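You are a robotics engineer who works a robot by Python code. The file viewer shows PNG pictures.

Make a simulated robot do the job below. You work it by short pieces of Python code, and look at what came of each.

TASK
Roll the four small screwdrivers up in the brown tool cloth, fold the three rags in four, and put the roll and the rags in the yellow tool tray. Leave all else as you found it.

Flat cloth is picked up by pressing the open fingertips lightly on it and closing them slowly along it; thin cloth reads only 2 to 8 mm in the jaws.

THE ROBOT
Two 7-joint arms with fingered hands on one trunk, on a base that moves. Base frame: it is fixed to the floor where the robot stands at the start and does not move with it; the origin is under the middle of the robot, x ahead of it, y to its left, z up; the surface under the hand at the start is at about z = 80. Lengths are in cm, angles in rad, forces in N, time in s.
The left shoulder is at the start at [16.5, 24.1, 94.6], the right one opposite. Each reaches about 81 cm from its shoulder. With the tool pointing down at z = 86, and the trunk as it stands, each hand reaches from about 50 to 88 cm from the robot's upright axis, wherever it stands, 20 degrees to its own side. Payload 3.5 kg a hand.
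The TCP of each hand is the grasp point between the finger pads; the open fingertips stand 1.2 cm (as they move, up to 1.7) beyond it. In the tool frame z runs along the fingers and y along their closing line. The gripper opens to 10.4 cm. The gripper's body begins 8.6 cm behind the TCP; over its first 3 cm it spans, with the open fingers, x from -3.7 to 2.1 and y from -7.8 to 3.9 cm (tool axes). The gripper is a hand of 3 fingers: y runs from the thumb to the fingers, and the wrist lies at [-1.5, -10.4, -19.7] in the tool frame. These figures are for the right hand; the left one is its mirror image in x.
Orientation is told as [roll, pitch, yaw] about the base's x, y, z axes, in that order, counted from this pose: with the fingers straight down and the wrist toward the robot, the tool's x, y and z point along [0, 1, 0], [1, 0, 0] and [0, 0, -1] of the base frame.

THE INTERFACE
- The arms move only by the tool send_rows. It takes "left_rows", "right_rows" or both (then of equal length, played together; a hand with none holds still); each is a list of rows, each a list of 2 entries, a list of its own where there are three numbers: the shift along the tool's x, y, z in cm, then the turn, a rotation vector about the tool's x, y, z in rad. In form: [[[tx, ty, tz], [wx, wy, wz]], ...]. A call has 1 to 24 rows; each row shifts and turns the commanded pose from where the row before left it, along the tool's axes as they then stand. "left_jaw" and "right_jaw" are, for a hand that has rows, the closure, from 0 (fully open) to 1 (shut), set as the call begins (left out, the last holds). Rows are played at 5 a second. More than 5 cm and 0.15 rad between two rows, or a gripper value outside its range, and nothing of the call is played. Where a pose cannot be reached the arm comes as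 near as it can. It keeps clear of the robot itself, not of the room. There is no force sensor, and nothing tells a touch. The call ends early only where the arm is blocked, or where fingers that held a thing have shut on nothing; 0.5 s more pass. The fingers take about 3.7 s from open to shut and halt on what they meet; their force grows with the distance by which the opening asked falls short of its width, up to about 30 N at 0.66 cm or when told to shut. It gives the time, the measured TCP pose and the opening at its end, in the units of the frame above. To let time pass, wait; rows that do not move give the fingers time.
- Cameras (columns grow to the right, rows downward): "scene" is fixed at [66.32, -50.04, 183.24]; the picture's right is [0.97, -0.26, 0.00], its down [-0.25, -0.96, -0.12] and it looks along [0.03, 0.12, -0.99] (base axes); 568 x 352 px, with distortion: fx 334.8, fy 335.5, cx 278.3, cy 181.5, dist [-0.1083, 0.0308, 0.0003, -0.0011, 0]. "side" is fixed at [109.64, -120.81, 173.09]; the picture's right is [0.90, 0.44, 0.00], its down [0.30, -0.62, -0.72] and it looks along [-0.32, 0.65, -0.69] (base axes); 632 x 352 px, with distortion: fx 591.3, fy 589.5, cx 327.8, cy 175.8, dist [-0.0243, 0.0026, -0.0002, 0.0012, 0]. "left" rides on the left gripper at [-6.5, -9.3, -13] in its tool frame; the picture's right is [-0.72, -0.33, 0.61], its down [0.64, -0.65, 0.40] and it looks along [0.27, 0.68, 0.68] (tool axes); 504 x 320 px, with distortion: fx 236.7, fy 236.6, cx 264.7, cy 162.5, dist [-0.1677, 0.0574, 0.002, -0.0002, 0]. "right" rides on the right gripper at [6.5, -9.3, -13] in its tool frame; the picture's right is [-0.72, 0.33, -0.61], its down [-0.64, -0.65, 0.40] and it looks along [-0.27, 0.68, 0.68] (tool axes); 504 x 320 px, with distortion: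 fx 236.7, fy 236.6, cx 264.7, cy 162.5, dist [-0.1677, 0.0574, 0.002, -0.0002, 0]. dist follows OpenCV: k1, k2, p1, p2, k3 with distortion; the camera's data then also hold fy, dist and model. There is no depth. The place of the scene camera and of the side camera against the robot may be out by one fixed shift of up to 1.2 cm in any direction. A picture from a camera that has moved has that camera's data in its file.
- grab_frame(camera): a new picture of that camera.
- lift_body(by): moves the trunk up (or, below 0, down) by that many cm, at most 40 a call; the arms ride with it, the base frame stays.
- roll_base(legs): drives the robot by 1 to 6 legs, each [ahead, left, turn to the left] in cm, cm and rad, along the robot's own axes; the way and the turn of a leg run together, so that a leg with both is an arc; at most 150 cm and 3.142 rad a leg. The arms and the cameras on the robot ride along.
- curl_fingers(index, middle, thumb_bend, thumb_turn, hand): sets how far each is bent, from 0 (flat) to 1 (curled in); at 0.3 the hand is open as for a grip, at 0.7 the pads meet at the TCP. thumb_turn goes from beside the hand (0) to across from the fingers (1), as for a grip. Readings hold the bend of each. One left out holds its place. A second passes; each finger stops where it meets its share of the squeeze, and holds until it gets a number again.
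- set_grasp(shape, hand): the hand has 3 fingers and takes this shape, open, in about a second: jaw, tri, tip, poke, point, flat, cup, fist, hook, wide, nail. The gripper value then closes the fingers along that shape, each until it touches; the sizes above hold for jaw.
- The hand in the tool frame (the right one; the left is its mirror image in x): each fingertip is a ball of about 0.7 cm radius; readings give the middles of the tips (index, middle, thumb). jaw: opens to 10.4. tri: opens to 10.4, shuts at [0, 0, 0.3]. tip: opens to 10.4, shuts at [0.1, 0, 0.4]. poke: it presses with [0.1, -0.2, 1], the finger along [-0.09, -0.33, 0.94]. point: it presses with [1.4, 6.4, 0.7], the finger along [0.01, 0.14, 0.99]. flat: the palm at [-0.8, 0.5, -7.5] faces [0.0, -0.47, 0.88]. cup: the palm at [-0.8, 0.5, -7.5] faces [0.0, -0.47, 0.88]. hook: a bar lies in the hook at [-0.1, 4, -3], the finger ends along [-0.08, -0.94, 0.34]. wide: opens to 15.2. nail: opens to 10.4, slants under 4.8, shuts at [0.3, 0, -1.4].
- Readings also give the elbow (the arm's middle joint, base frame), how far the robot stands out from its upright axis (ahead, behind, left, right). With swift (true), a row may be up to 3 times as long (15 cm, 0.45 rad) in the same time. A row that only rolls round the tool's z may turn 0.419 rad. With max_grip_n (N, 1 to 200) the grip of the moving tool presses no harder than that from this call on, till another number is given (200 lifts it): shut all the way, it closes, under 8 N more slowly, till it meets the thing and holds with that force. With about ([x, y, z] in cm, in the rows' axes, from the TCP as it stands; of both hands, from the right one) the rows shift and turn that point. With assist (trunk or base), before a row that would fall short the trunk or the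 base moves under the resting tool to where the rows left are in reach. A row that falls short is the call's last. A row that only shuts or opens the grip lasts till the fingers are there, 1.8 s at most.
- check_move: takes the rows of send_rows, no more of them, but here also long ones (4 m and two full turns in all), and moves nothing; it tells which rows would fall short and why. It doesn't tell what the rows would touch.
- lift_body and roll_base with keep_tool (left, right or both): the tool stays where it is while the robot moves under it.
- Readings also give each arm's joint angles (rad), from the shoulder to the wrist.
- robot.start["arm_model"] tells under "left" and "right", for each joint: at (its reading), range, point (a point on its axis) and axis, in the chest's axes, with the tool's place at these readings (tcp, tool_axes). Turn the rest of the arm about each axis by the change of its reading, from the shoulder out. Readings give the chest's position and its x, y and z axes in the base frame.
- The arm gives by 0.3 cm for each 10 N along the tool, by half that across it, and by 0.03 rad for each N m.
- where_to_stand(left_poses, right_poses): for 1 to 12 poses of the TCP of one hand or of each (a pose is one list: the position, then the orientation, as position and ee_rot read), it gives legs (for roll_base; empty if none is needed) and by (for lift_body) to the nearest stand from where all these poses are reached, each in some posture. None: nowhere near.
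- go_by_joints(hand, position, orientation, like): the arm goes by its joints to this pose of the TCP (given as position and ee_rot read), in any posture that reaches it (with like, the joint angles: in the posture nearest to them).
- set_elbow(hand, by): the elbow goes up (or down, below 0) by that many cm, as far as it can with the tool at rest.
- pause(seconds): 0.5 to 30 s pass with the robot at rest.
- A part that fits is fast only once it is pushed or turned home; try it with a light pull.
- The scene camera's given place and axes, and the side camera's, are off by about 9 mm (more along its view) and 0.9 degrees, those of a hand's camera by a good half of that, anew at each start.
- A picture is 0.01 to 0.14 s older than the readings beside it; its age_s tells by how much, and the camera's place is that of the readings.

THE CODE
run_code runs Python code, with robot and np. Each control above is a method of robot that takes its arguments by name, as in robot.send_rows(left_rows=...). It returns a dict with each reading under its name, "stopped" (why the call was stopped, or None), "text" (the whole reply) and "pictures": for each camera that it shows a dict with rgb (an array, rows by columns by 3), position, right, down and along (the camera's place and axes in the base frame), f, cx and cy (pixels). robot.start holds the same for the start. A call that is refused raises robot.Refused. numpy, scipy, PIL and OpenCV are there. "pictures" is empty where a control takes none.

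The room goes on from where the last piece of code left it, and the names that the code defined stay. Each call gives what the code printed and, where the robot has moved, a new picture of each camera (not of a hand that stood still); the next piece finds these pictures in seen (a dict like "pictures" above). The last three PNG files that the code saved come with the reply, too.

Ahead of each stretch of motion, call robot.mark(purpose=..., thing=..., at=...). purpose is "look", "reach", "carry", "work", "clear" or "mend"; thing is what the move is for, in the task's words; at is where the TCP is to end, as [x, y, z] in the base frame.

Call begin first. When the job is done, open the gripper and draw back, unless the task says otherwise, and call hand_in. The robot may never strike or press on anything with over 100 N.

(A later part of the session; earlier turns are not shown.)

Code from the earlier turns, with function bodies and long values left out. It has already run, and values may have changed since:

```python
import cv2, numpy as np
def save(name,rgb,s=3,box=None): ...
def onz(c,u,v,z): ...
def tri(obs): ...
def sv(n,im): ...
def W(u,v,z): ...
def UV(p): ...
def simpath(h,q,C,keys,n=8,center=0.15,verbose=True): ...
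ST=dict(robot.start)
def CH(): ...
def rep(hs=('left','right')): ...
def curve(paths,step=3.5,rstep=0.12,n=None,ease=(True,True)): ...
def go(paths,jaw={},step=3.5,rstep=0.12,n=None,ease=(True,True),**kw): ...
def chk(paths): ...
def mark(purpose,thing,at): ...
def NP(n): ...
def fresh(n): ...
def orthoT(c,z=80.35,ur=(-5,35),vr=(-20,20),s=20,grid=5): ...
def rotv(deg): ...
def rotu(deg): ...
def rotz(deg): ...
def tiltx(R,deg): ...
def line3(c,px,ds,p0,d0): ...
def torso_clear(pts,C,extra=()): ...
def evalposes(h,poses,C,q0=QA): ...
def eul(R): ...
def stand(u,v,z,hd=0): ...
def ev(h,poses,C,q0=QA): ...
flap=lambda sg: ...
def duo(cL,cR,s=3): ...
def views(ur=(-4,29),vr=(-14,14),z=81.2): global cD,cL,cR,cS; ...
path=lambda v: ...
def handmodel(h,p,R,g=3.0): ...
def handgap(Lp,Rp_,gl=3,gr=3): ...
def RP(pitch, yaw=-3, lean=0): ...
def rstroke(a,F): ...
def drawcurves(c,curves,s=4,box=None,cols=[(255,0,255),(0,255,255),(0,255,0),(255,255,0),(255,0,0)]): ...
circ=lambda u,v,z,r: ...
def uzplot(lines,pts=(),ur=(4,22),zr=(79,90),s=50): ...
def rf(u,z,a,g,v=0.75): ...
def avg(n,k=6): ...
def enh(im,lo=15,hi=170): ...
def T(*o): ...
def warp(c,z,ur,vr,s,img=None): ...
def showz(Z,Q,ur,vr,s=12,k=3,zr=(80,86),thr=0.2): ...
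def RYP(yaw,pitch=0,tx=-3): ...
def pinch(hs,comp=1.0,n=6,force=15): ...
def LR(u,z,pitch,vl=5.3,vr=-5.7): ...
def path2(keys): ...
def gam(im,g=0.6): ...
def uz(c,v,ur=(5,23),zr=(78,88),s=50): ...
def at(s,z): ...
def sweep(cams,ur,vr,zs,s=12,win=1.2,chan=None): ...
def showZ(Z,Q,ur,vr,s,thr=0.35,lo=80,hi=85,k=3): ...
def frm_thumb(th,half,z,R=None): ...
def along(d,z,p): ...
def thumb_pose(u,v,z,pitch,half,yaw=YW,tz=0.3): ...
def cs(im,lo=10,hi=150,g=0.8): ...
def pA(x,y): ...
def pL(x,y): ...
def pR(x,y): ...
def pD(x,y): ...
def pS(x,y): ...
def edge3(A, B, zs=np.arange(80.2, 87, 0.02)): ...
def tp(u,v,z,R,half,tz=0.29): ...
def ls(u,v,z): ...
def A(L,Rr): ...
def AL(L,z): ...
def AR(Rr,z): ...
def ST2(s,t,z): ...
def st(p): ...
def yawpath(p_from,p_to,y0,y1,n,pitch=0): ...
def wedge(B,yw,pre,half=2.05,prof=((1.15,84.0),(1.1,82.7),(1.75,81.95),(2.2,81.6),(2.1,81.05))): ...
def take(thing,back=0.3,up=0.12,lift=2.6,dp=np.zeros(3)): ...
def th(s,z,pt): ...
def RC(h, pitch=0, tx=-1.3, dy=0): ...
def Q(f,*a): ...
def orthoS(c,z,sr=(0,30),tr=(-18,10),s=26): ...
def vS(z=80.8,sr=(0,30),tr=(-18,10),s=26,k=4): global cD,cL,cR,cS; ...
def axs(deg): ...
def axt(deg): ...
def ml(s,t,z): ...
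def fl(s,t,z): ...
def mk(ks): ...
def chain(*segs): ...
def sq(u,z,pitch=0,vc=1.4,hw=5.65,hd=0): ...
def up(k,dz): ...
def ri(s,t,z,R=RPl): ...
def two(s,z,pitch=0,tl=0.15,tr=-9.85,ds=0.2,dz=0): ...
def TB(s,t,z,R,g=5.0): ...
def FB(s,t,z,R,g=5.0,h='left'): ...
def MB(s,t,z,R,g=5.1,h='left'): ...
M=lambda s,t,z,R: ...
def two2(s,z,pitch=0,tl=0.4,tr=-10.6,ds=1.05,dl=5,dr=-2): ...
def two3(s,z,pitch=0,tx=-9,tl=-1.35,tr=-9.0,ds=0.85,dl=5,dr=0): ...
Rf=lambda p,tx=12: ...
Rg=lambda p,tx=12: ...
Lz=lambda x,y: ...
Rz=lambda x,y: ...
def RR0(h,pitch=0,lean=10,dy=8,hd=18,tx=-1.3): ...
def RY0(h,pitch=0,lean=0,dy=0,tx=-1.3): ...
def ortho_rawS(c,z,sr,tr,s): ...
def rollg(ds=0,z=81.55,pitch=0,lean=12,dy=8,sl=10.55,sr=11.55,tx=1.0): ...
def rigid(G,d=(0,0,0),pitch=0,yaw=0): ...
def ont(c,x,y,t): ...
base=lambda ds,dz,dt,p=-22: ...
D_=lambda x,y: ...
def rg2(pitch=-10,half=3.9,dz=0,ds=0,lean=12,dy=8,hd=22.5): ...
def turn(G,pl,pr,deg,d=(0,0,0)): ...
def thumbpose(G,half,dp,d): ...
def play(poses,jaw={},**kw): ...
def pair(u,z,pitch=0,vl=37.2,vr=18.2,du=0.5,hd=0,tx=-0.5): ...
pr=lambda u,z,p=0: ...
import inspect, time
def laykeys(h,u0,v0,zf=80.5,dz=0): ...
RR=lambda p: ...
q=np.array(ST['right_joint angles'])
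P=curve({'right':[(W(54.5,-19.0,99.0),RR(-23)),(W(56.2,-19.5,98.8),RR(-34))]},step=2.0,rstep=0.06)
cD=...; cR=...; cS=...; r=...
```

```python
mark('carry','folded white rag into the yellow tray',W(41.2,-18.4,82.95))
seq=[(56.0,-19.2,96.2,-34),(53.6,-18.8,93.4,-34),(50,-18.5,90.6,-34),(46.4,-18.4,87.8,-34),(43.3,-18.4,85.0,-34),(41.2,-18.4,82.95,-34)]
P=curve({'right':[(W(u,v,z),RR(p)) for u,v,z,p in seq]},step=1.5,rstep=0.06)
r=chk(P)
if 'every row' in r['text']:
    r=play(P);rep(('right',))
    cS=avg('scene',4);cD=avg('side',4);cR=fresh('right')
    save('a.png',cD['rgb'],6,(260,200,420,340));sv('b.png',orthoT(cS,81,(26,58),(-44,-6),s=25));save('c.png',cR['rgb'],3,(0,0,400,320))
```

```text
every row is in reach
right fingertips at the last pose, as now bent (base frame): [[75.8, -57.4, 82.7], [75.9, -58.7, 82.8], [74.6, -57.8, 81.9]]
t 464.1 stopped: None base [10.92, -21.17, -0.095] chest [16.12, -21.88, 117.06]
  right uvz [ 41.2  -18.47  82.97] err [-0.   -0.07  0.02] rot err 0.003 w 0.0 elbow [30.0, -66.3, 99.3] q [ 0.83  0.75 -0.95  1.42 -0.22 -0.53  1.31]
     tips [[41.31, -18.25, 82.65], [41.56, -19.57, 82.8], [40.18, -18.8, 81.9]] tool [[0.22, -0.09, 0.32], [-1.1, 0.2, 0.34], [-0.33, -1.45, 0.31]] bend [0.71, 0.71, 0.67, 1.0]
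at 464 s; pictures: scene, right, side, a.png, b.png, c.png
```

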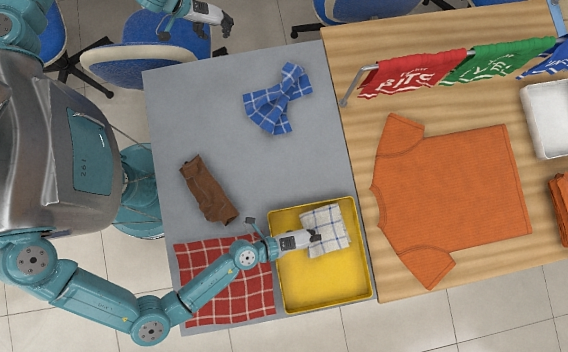

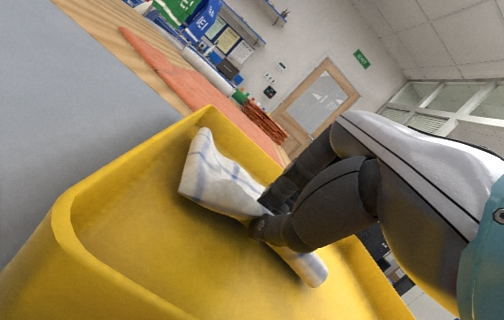

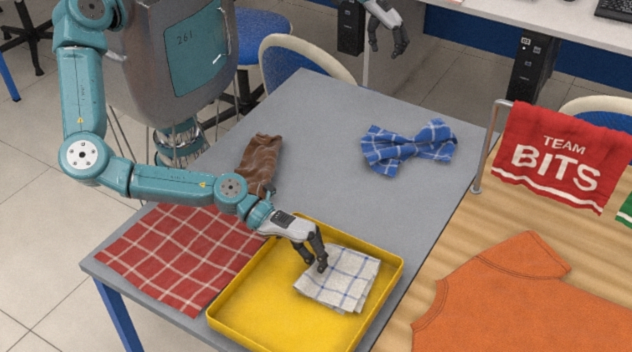

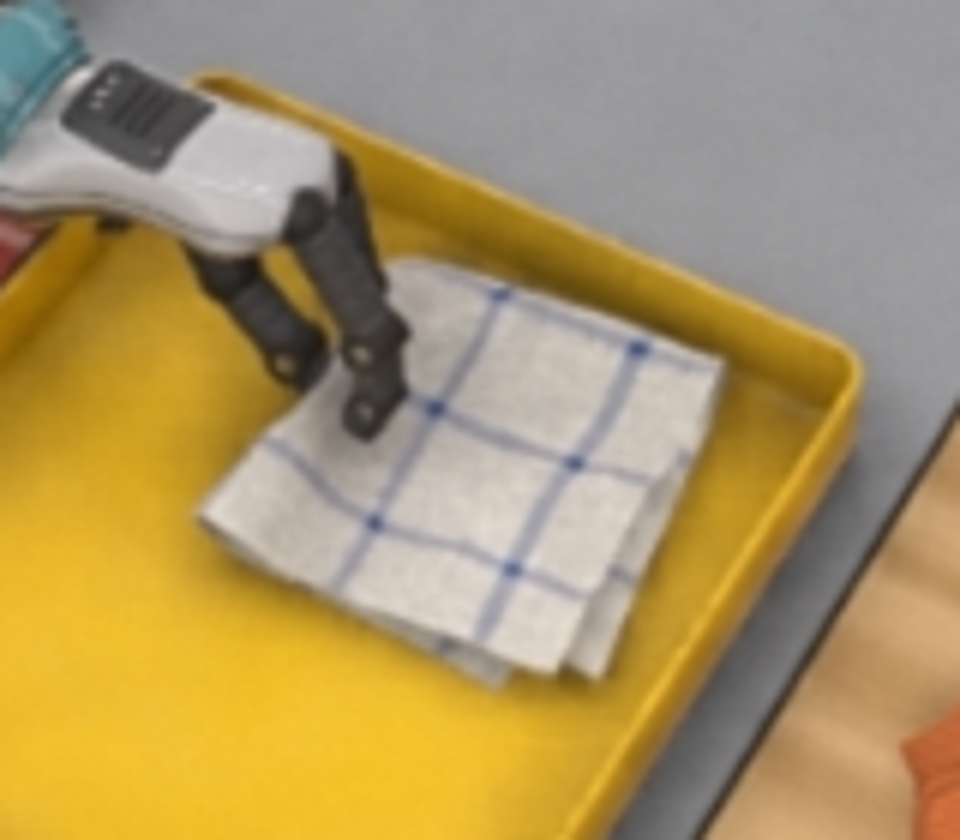

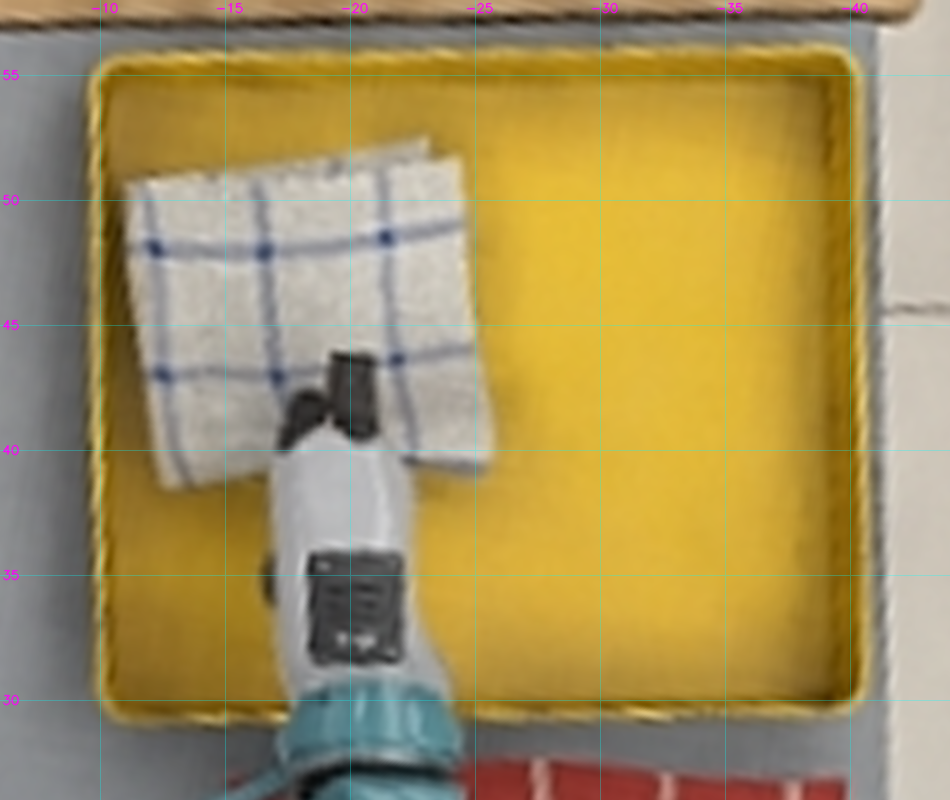

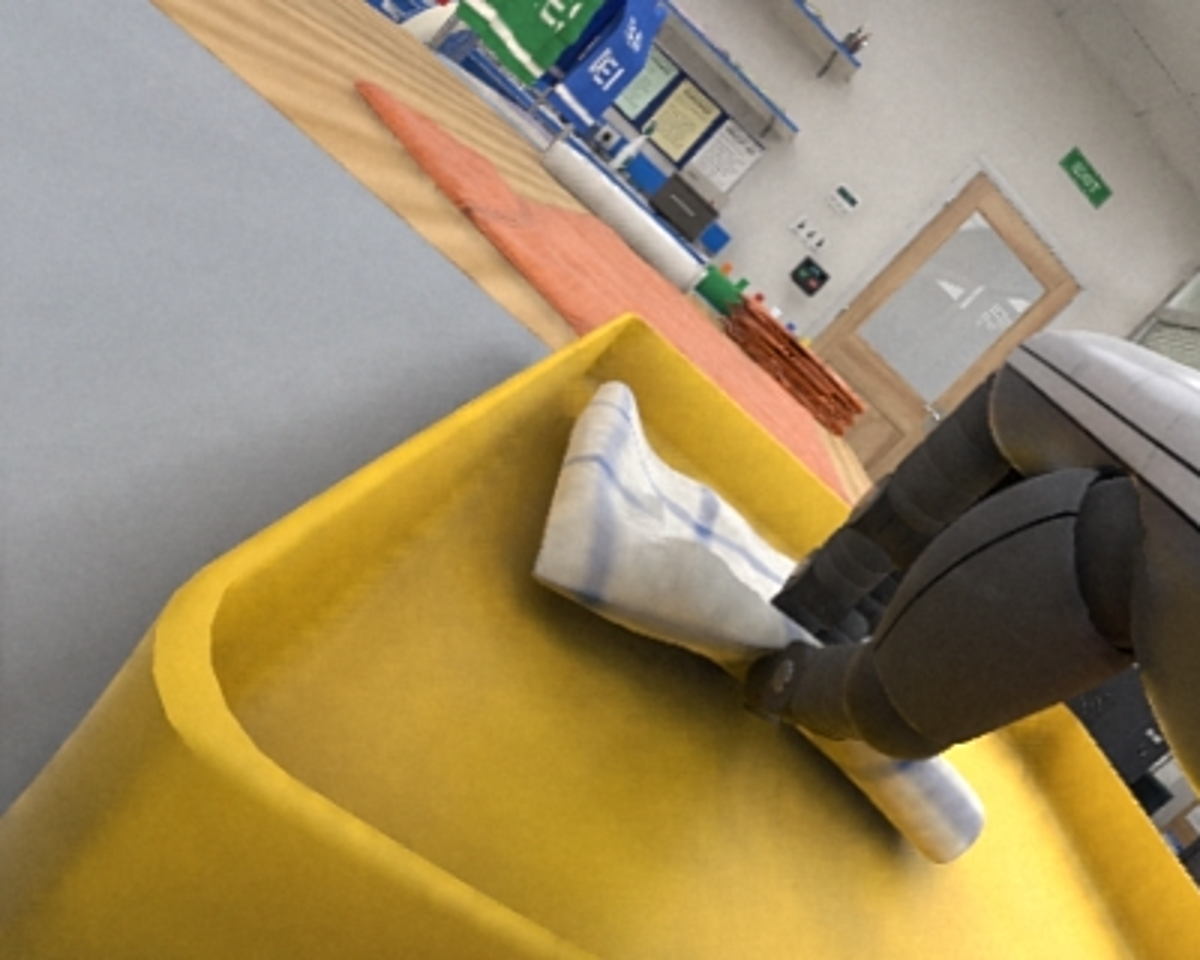

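```python
cS=avg('scene',10);cD=avg('side',10);cL=avg('left',8)
sv('a.png',np.hstack([cs(orthoT(cS,81,(24,54),(9,40),s=30),20,200,0.9),cs(orthoT(cD,81,(24,54),(9,40),s=30),20,200,0.9)]))
save('b.png',cs(cL['rgb'],10,160,0.9),6,(280,10,490,160))
save('c.png',cs(cD['rgb'],20,200,0.9),10,(350,105,470,190))
```

```text
at 464 s; pictures: a.png, b.png, c.png
```

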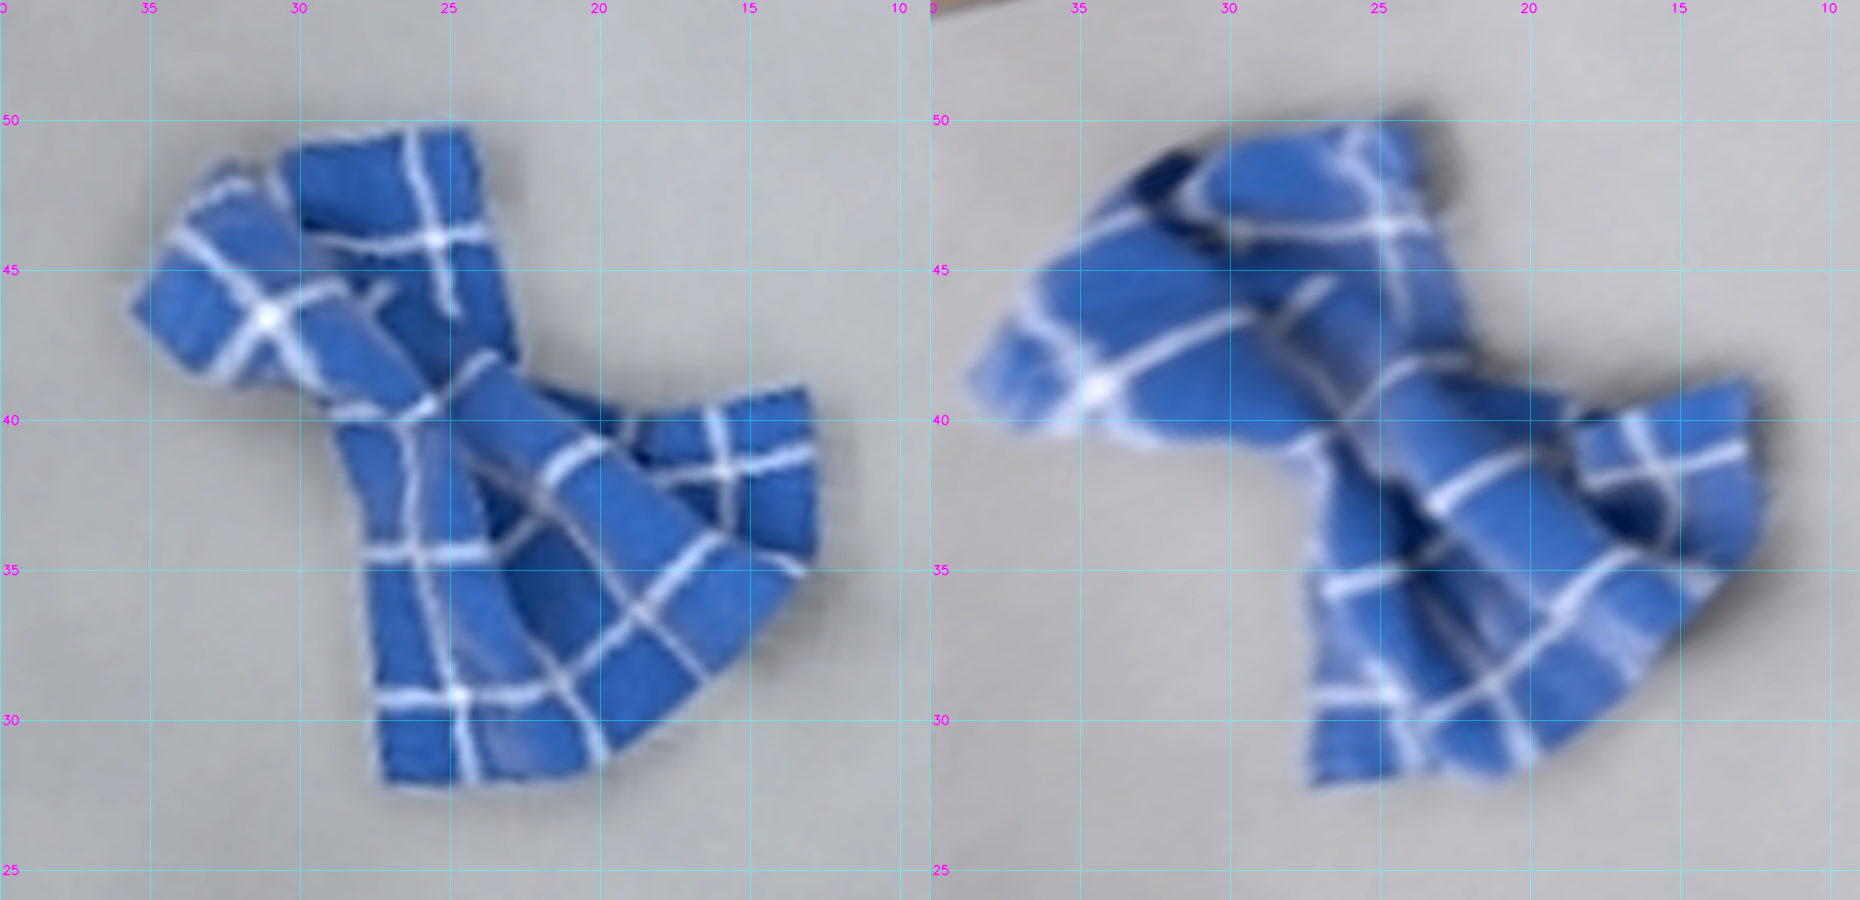

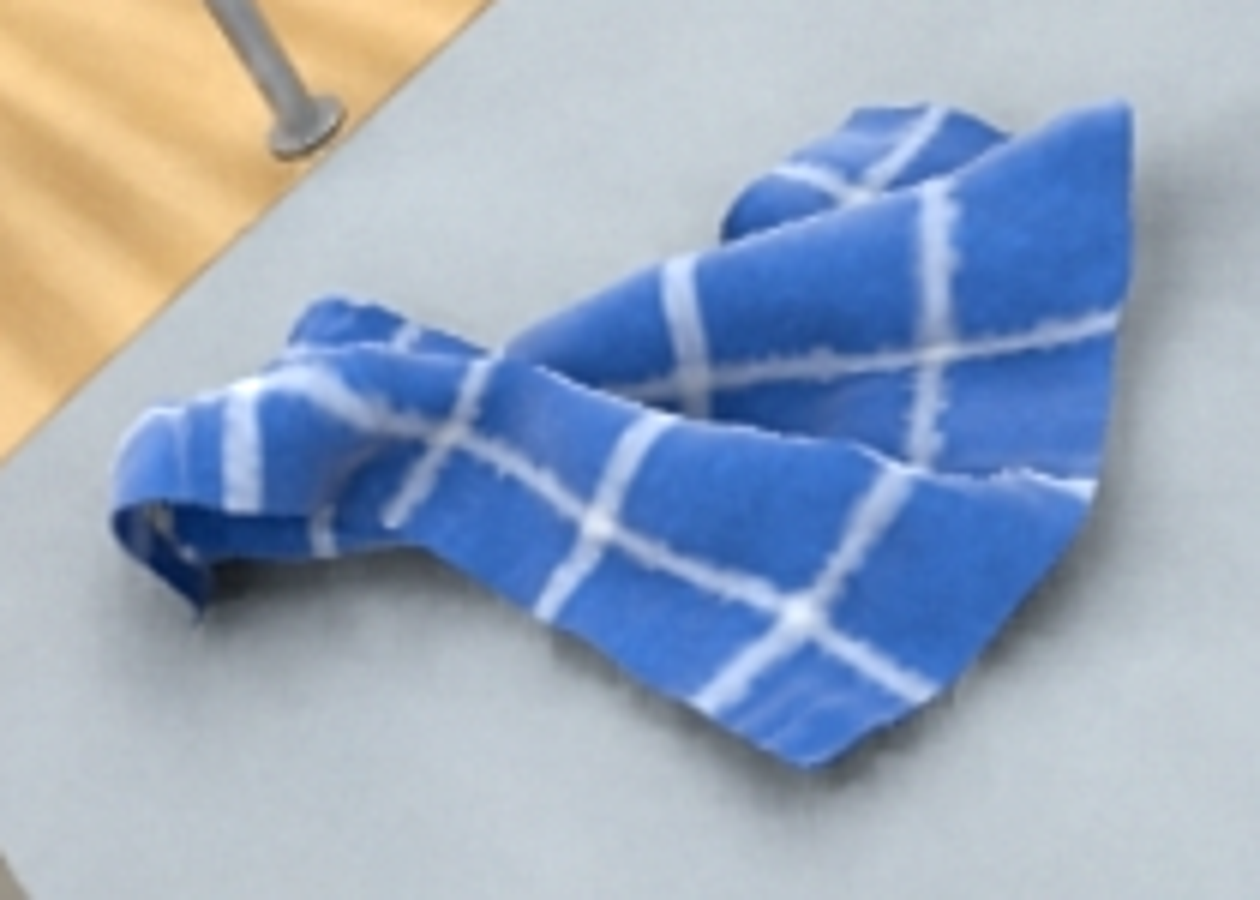

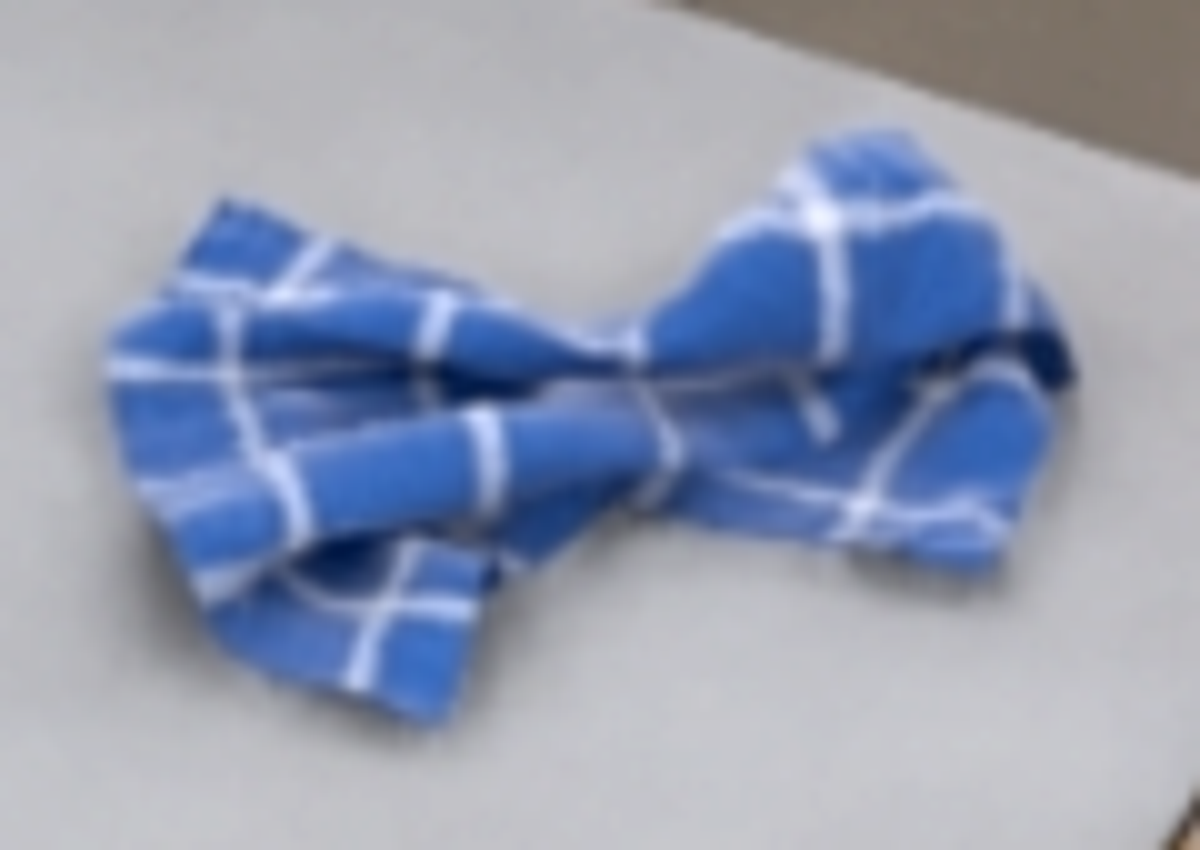

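```python
mark('carry','folded white rag into the yellow tray',W(42.4,-18.4,82.9))
Rq=lambda p,hd=-3:rotz(hd)@RR(p)
r=go({'right':[(W(42.4,-18.4,82.9),Rq(-34))]},n=3,ease=(False,False))
mark('clear','white rag',W(39.8,-17,88.5))
u0=42.4
seq=[(-0.05,83.0,-33),(-0.2,83.15,-31),(-0.5,83.25,-28),(-1.8,83.45,-23),(-2.8,84.8,-16)]
P={'right':[(W(u0+a,-18.4,z),Rq(p)) for a,z,p in seq]+[(W(u0-2.9,-18.2,86.8),Rq(-11)),(W(u0-2.9,-17,88.8),Rq(-6))]}
r=play(P,{'right':0.62});rep(('right',))
cS=avg('scene',4);cD=avg('side',4)
save('a.png',cD['rgb'],6,(260,180,420,340));sv('b.png',orthoT(cS,81,(26,58),(-44,-6),s=25))
```

```text
t 467.0 stopped: None base [10.92, -21.17, -0.095] chest [16.1, -21.88, 117.13]
  right uvz [ 39.52 -16.99  88.76] err [ 0.02  0.01 -0.04] rot err 0.005 w 3.94 elbow [35.8, -66.9, 107.7] q [ 1.29  0.76 -1.19  1.43  0.74 -1.    0.79]
     tips [[42.26, -16.44, 88.6], [42.15, -18.25, 88.65], [36.78, -16.86, 88.15]] tool [[0.68, 2.67, 0.46], [-1.14, 2.66, 0.41], [0.0, -2.8, 0.3]] bend [0.55, 0.55, 0.55, 1.0]
at 467 s; pictures: scene, right, side, a.png, b.png
```

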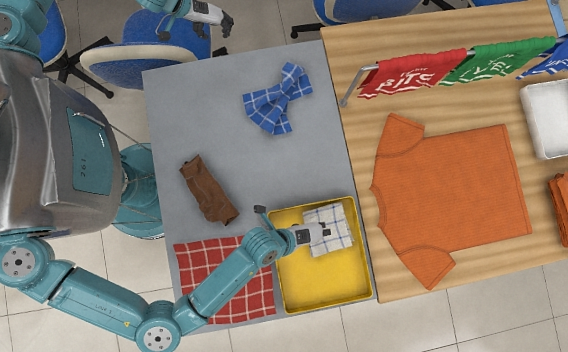

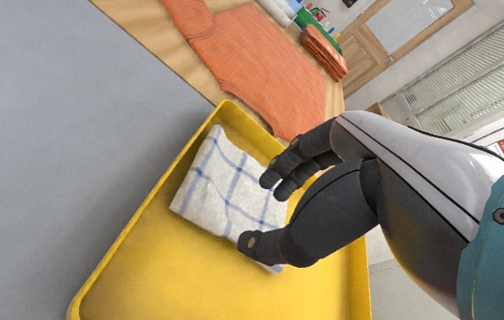

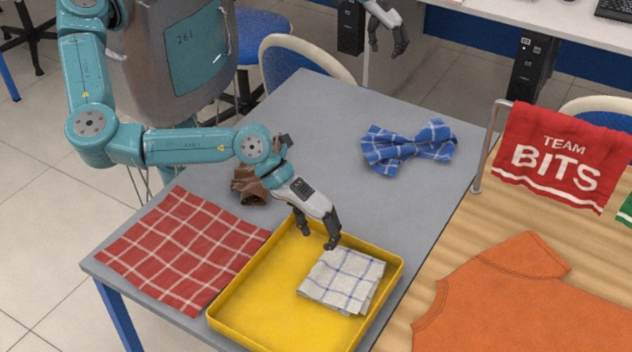

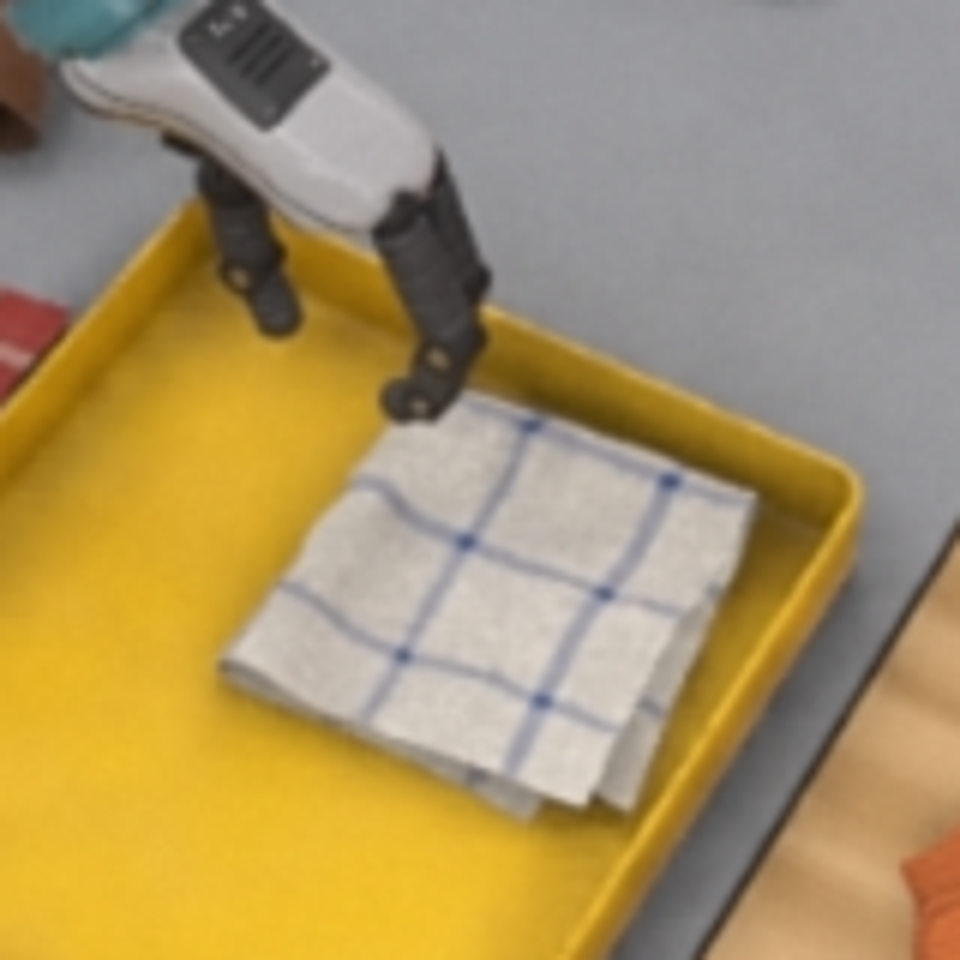

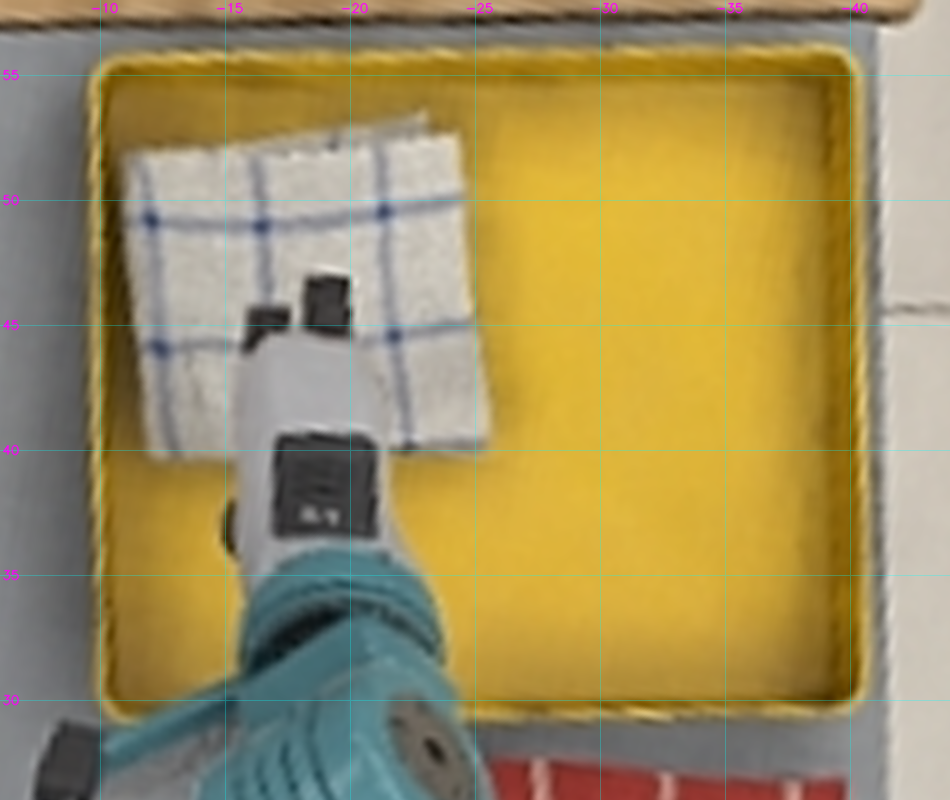

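```python
mark('reach','blue rag',W(39,9,88))
Lp=(W(31,31,88),RYP(-15,-2,-0.5));Rp=(W(40,8.5,88),RYP(35,-2,-0.5))
print(handgap(Lp,Rp,3.4,3.4))
P=curve({'right':[(W(39.5,-6,89.8),RYP(14,-4,-0.5)),Rp],'left':[(W(26.5,36.5,92),RYP(-6,0,-0.5)),Lp]},step=3.2,ease=(False,True))
r=chk(P)
if 'every row' in r['text']:
    r=play(P,{'left':0.5,'right':0.5});rep()
    cL=avg('left',4);cR=avg('right',4)
    save('a.png',cs(cL['rgb'],10,170,0.9),4,(180,0,504,260));save('b.png',cs(cR['rgb'],10,200,0.9),4,(0,0,330,260))
```

```text
(15.3, 13, 13)
every row is in reach
left fingertips at the last pose, as now bent (base frame): [[72.3, -8.9, 87.7], [72.9, -7.3, 87.7], [67.4, -6.5, 87.6]]
right fingertips at the last pose, as now bent (base frame): [[78.9, -28.8, 87.7], [79.8, -30.3, 87.8], [74.5, -32.1, 87.6]]
t 469.4 stopped: None base [10.92, -21.17, -0.095] chest [16.11, -21.88, 117.11]
  left uvz [31.09 30.97 88.  ] err [ 0.09 -0.04  0.  ] rot err 0.004 w 5.05 elbow [43.6, 20.2, 110.3] q [ 1.42  0.83 -1.47  1.78  0.82 -0.99  0.87]
     tips [[34.11, 29.57, 87.8], [34.67, 31.14, 87.69], [27.81, 31.91, 87.48]] tool [[-0.58, 3.26, 0.34], [1.08, 3.4, 0.47], [0.07, -3.43, 0.37]] bend [0.5, 0.5, 0.52, 1.0]
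  right uvz [40.04  8.45 88.02] err [ 0.03 -0.05  0.02] rot err 0.005 w 4.96 elbow [44.1, -52.0, 107.8] q [ 1.4   0.2  -1.25  1.    1.04 -0.93  0.16]
     tips [[42.47, 10.87, 87.77], [43.42, 9.4, 87.77], [37.25, 6.54, 87.65]] tool [[0.58, 3.37, 0.35], [-1.16, 3.3, 0.38], [0.04, -3.39, 0.26]] bend [0.5, 0.5, 0.52, 1.0]
at 469 s; pictures: scene, right, left, side, a.png, b.png
```

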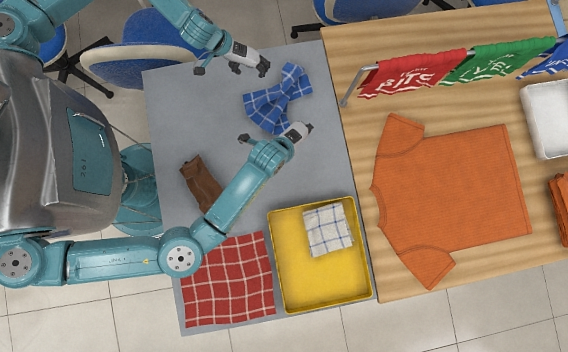

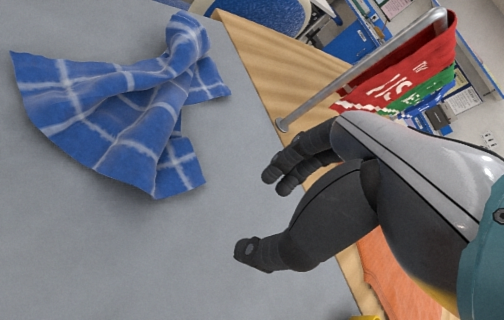

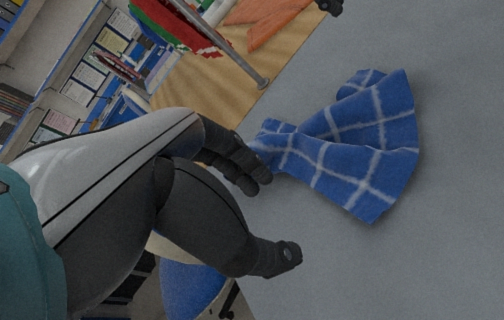

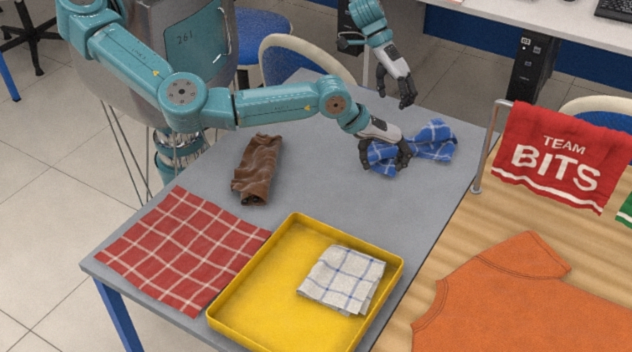

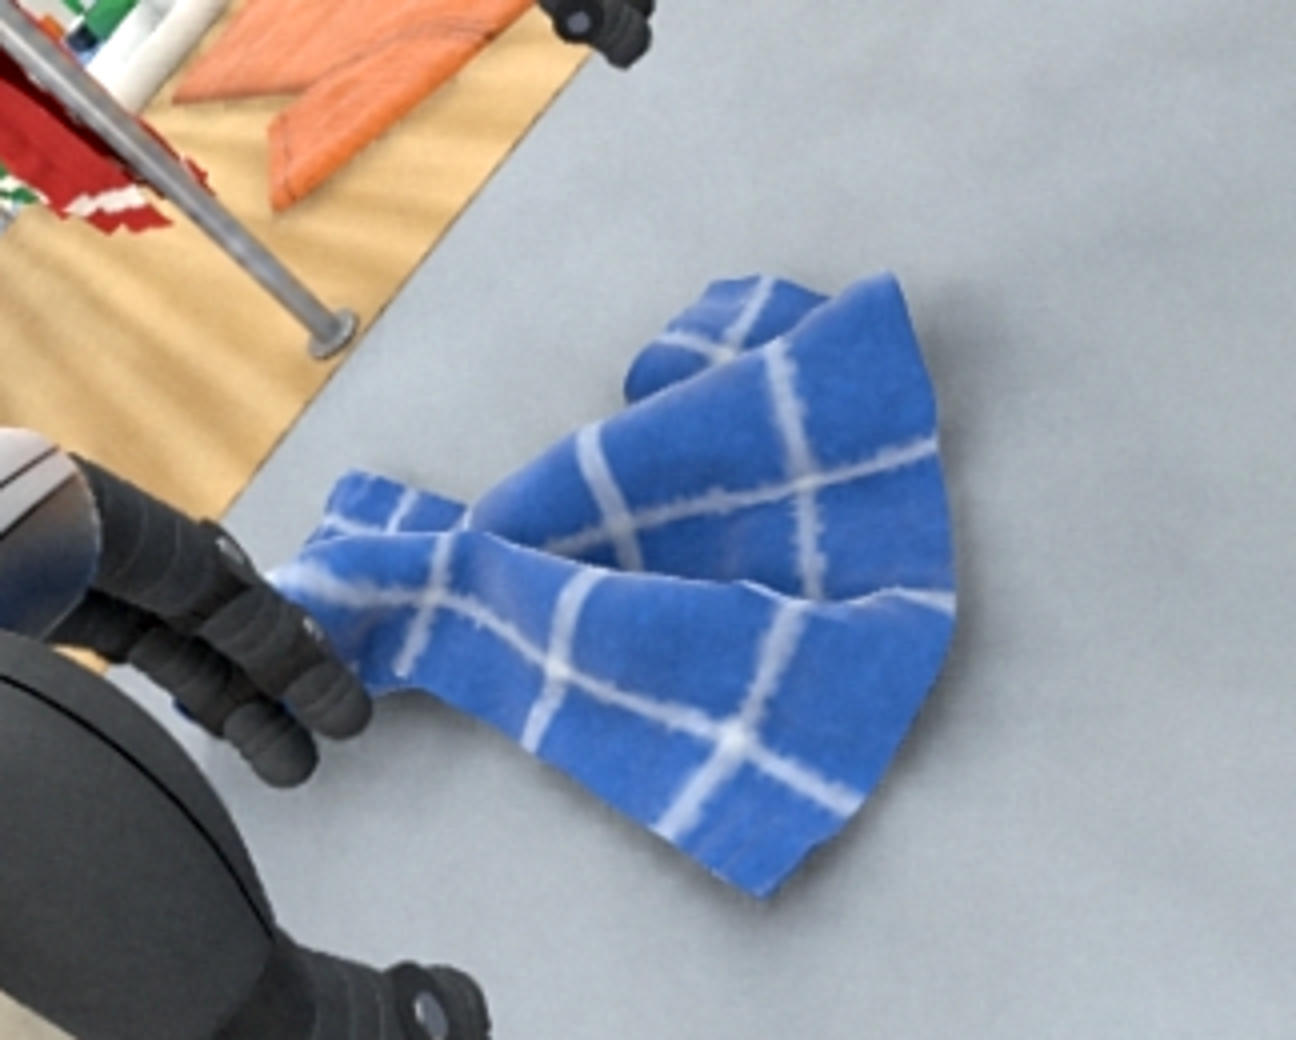

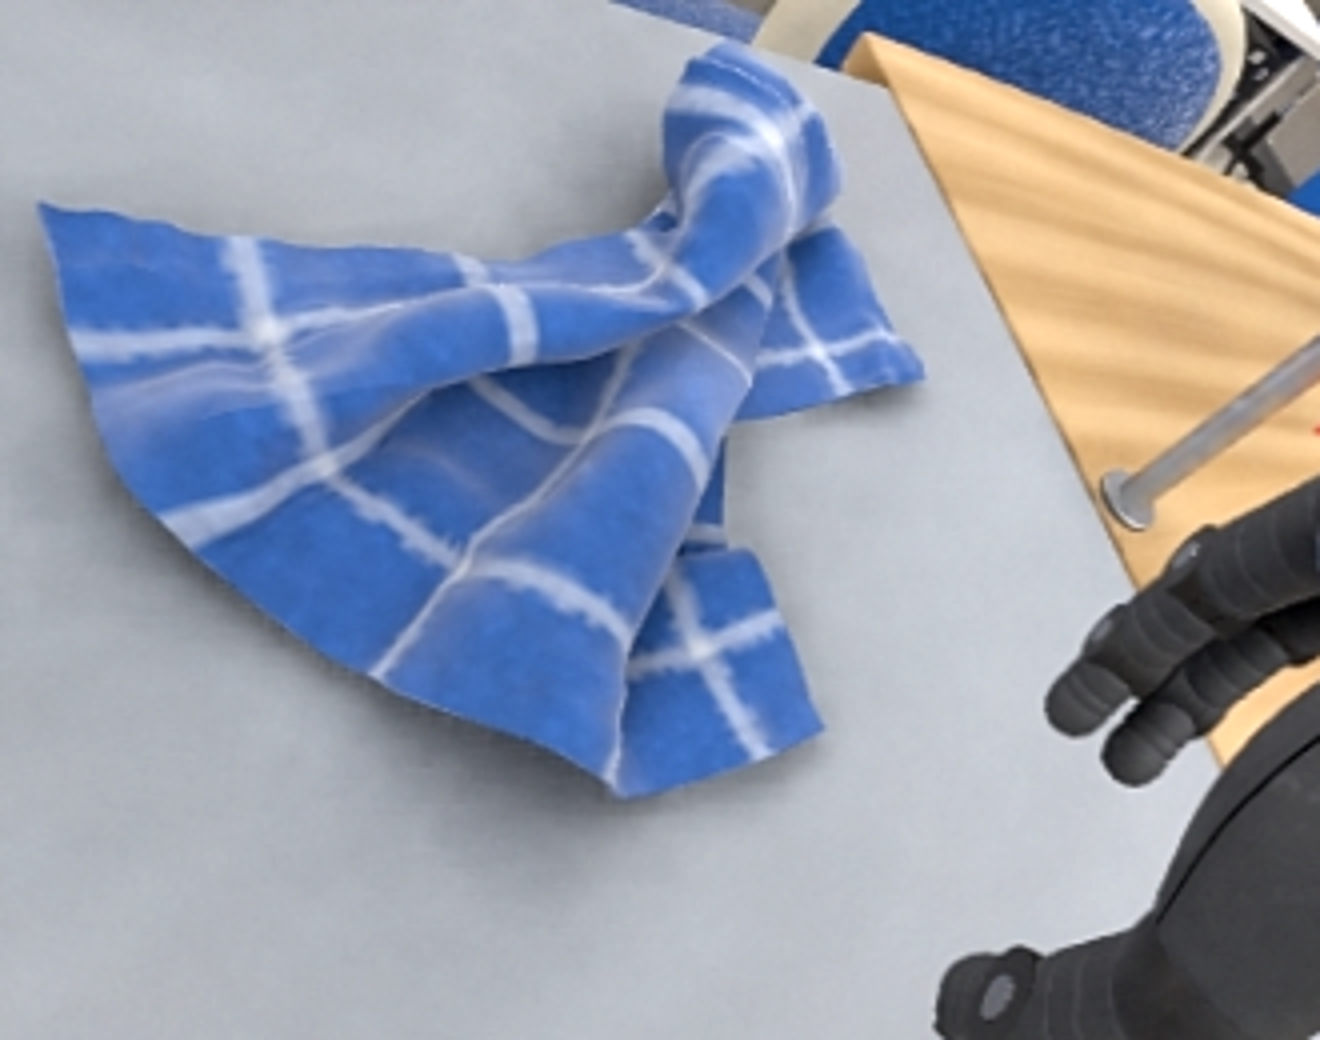

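```python
def LR(l,r): 
    X,e=tri([(cL,180+(l[0]-1.5)/4,(l[1]-1.5)/4),(cR,(r[0]-1.5)/4,(r[1]-1.5)/4)]);return UV(X),e
for nm,l,r in [('A',(760,895),(40,205)),('10',(665,835),(238,238)),('20',(530,750),(465,255)),('01',(855,810),(72,345)),('11',(735,740),(268,333)),('21',(558,668),(490,290)),('31',(432,598),(665,270)),
  ('02',(953,603),(180,530)),('12',(815,600),(322,465)),('03',(938,443),(378,675)),('13',(805,483),(465,565)),('23',(625,528),(590,437)),('04',(890,272),(615,790)),('B',(715,282),(822,730)),('05',(768,277),(760,755)),('15',(725,355),(697,652)),('16',(668,338),(778,622)),('C',(352,472),(924,378)),('55',(393,530),(818,353))]:
    print(nm,LR(l,r))
```

```text
A (array([27.9 , 27.07, 81.36]), [0.06, 0.06])
10 (array([30.66, 27.41, 80.93]), [0.09, 0.09])
20 (array([35.53, 28.01, 80.49]), [0.17, 0.17])
01 (array([27.83, 24.47, 80.56]), [0.07, 0.07])
11 (array([30.8 , 24.77, 80.98]), [0.09, 0.09])
21 (array([35.53, 25.89, 81.65]), [0.1, 0.1])
31 (array([40.08, 26.45, 82.39]), [0.11, 0.11])
02 (array([28.68, 19.83, 81.26]), [0.11, 0.11])
12 (array([31.22, 21.16, 81.31]), [0.08, 0.08])
03 (array([31.33, 16.42, 81.09]), [0.12, 0.12])
13 (array([33.51, 18.61, 81.14]), [0.11, 0.11])
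23 (array([37.13, 21.76, 81.22]), [0.13, 0.13])
04 (array([34.81, 12.79, 81.98]), [0.17, 0.17])
B (array([40.95, 13.31, 80.59]), [0.12, 0.12])
05 (array([38.87, 13.01, 80.98]), [0.07, 0.07])
15 (array([38.27, 15.85, 80.99]), [0.03, 0.03])
16 (array([40.29, 16.07, 81.39]), [0.17, 0.17])
C (array([49.6 , 24.48, 80.81]), [0.14, 0.14])
55 (array([45.69, 25.37, 80.63]), [0.12, 0.12])
at 469 s; pictures: none, as the robot has not moved
```

```python
L0=(W(30.4,25.7,81.1),RYP(-15,0,0));R0=(W(39.0,14.9,81.1),RYP(60,0,0))
ks=[{'left':(W(30,27,81.1),RYP(-12,0,0)),'right':(W(40.2,12,81.1),RYP(36,0,0))},
    {'left':(W(28.5,29,81.1),RYP(-10,0,0)),'right':(W(34.9,9.2,81.1),RYP(10,0,0))},
    {'left':(W(26.5,31,81.1),RYP(-15,0,0)),'right':(W(25.7,9.2,81.1),RYP(-15,0,0))}]
print(handgap(L0,R0,1.5,1.5),[handgap(k['left'],k['right'],1.5,1.5) for k in ks])
for h,s0 in (('left',L0),('right',R0)):
    simpath(h,np.array(ST[h+'_joint angles']),CH(),[('0',)+s0]+[(str(i+1),)+k[h] for i,k in enumerate(ks)])
mark('reach','blue rag',R0[0])
P=curve({'left':[(W(30.5,26.5,85),L0[1]),(W(30.4,25.7,82.6),L0[1])],'right':[(W(39.3,13.6,85),RYP(55,0,0)),(W(39.0,14.9,82.6),R0[1])]},step=1.6,rstep=0.08)
r=chk(P)
if 'every row' in r['text']:
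    r=play(P,{'left':0.86,'right':0.86});rep()
    cL=avg('left',2);cR=avg('right',2)
    sv('a.png',np.hstack([cv2.resize(cs(cL['rgb'],10,170,.9)[:,130:],None,fx=2.4,fy=2.4,interpolation=cv2.INTER_CUBIC),cv2.resize(cR['rgb'][:,:374],None,fx=2.4,fy=2.4,interpolation=cv2.INTER_CUBIC)]))
```

```text
(6.4, 5, 5) [(9.0, 13, 13), (6.9, 13, 13), (4.4, 13, 13)]
   left 0 err 0.00 mg 0.74 [ 1.18  0.64 -1.34  1.66  0.65 -1.04  0.87] elbow [  3.19  51.48 103.92]
   left 1 err 0.00 mg 0.82 [ 1.12  0.66 -1.26  1.69  0.61 -1.09  0.88] elbow [  2.14  52.03 102.86]
   left 2 err 0.00 mg 0.74 [ 1.07  0.73 -1.22  1.77  0.58 -1.12  0.91] elbow [  0.6   53.76 102.69]
   left 3 err 0.00 mg 0.66 [ 1.03  0.83 -1.2   1.85  0.64 -1.05  0.82] elbow [ -1.5   56.2  103.22]
   right 0 err 1.71 mg 0.12 [ 1.4  -0.24 -1.26  0.15  1.67 -0.86 -0.92] elbow [  8.07  -2.71 108.48]
   right 1 err 1.18 mg 0.07 [ 1.37 -0.02 -1.38  0.61  1.21 -0.74 -0.01] elbow [  9.    -9.09 106.82]
   right 2 err 0.00 mg 0.44 [ 1.25  0.21 -1.36  1.24  0.58 -1.1   0.96] elbow [  7.6  -15.95 103.59]
   right 3 err 0.00 mg 0.41 [ 1.22  0.22 -1.48  1.61  0.43 -1.59  1.62] elbow [  7.   -16.26 102.5 ]
right hand would fall short: row 8 (row 8: the arm is stretched; short by 0.6 cm and 0.017 rad; the last pose is in reach with the trunk moved by -10.0 cm; with assist the robot looks for a place from which the rows are in reach)
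left fingertips at the last pose, as now bent (base frame): [[71.8, -14.4, 82.2], [72.4, -12.8, 82.2], [65.7, -11.4, 82.3]]
right fingertips at the last pose, as now bent (base frame): [[77.9, -21.2, 82.2], [79.3, -22.2, 82.2], [74.5, -27.0, 82.3]]
at 469 s; pictures: scene, side
```

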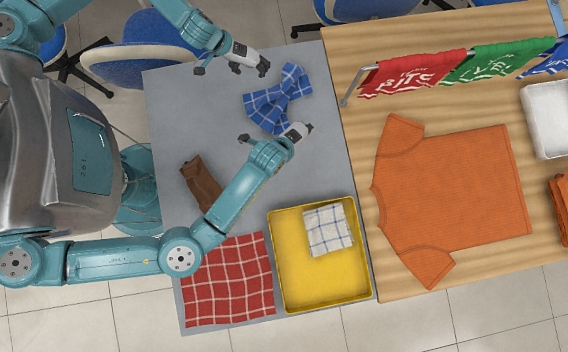

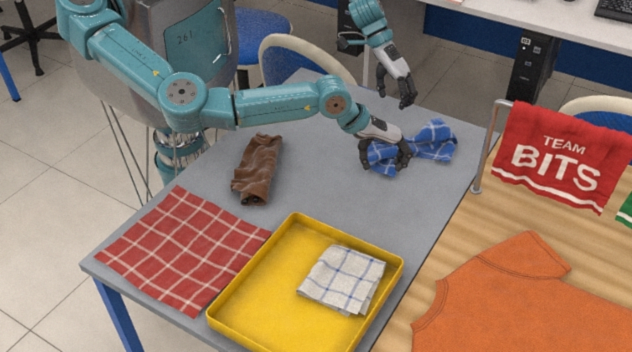

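```python
R0=(W(39.0,14.9,81.1),RYP(42,0,0))
ks=[{'left':(W(30,27,81.1),RYP(-12,0,0)),'right':(W(39.6,11.6,81.1),RYP(22,0,0))},
    {'left':(W(28.5,29,81.1),RYP(-10,0,0)),'right':(W(34.9,9.2,81.1),RYP(3,0,0))},
    {'left':(W(26.5,31,81.1),RYP(-15,0,0)),'right':(W(25.7,9.2,81.1),RYP(-14,0,0))}]
print(handgap(L0,R0,1.5,1.5),[handgap(k['left'],k['right'],1.5,1.5) for k in ks])
simpath('right',np.array(ST['right_joint angles']),CH(),[('0',)+R0]+[(str(i+1),)+k['right'] for i,k in enumerate(ks)])
mark('reach','blue rag',R0[0])
P=curve({'left':[(W(30.5,26.5,85.3),L0[1]),(W(30.4,25.7,82.9),L0[1])],'right':[(W(39.3,13.6,85.3),RYP(40,0,0)),(W(39.0,14.9,82.9),R0[1])]},step=1.6,rstep=0.08)
r=chk(P)
if 'every row' in r['text']:
    r=play(P,{'left':0.86,'right':0.86});rep()
    cL=avg('left',2);cR=avg('right',2)
    sv('a.png',np.hstack([cv2.resize(cs(cL['rgb'],10,170,.9)[:,130:],None,fx=2.4,fy=2.4,interpolation=cv2.INTER_CUBIC),cv2.resize(cR['rgb'][:,:374],None,fx=2.4,fy=2.4,interpolation=cv2.INTER_CUBIC)]))
```

```text
(6.3, 13, 13) [(7.1, 13, 13), (6.2, 13, 13), (4.5, 13, 13)]
   right 0 err 0.00 mg 0.31 [ 1.34 -0.09 -1.26  0.55  1.18 -0.78 -0.16] elbow [  8.53  -6.98 106.42]
   right 1 err 0.00 mg 0.34 [ 1.33  0.03 -1.34  0.81  0.84 -0.85  0.49] elbow [  8.65 -10.58 105.56]
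   right 2 err 0.00 mg 0.46 [ 1.25  0.18 -1.35  1.23  0.52 -1.18  1.08] elbow [  7.62 -14.99 103.4 ]
   right 3 err 0.00 mg 0.43 [ 1.23  0.23 -1.5   1.61  0.44 -1.58  1.62] elbow [  7.1  -16.46 102.75]
every row is in reach
left fingertips at the last pose, as now bent (base frame): [[71.8, -14.4, 82.5], [72.4, -12.8, 82.5], [65.8, -11.4, 82.6]]
right fingertips at the last pose, as now bent (base frame): [[78.8, -21.8, 82.5], [79.8, -23.1, 82.5], [73.7, -26.3, 82.6]]
t 471.4 stopped: None base [10.92, -21.17, -0.095] chest [16.1, -21.89, 117.1]
  left uvz [30.45 25.65 82.92] err [ 0.05 -0.06  0.02] rot err 0.005 w 1.42 elbow [45.6, 15.9, 107.7] q [ 1.36  0.66 -1.53  1.69  0.73 -1.    0.97]
     tips [[31.6, 24.69, 82.49], [32.09, 26.37, 82.5], [29.01, 26.02, 82.65]] tool [[-0.63, 1.36, 0.43], [1.12, 1.39, 0.43], [-0.02, -1.49, 0.27]] bend [0.64, 0.64, 0.64, 1.0]
  right uvz [39.06 14.9  82.98] err [ 0.06 -0.    0.08] rot err 0.004 w 1.28 elbow [44.6, -44.2, 107.4] q [ 1.39 -0.06 -1.33  0.62  1.22 -0.8  -0.1 ]
     tips [[39.74, 16.32, 82.68], [40.88, 15.01, 82.61], [37.91, 13.93, 82.78]] tool [[0.6, 1.46, 0.29], [-1.14, 1.42, 0.37], [0.05, -1.5, 0.2]] bend [0.65, 0.64, 0.65, 1.0]
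at 471 s; pictures: scene, right, left, side, a.png
```

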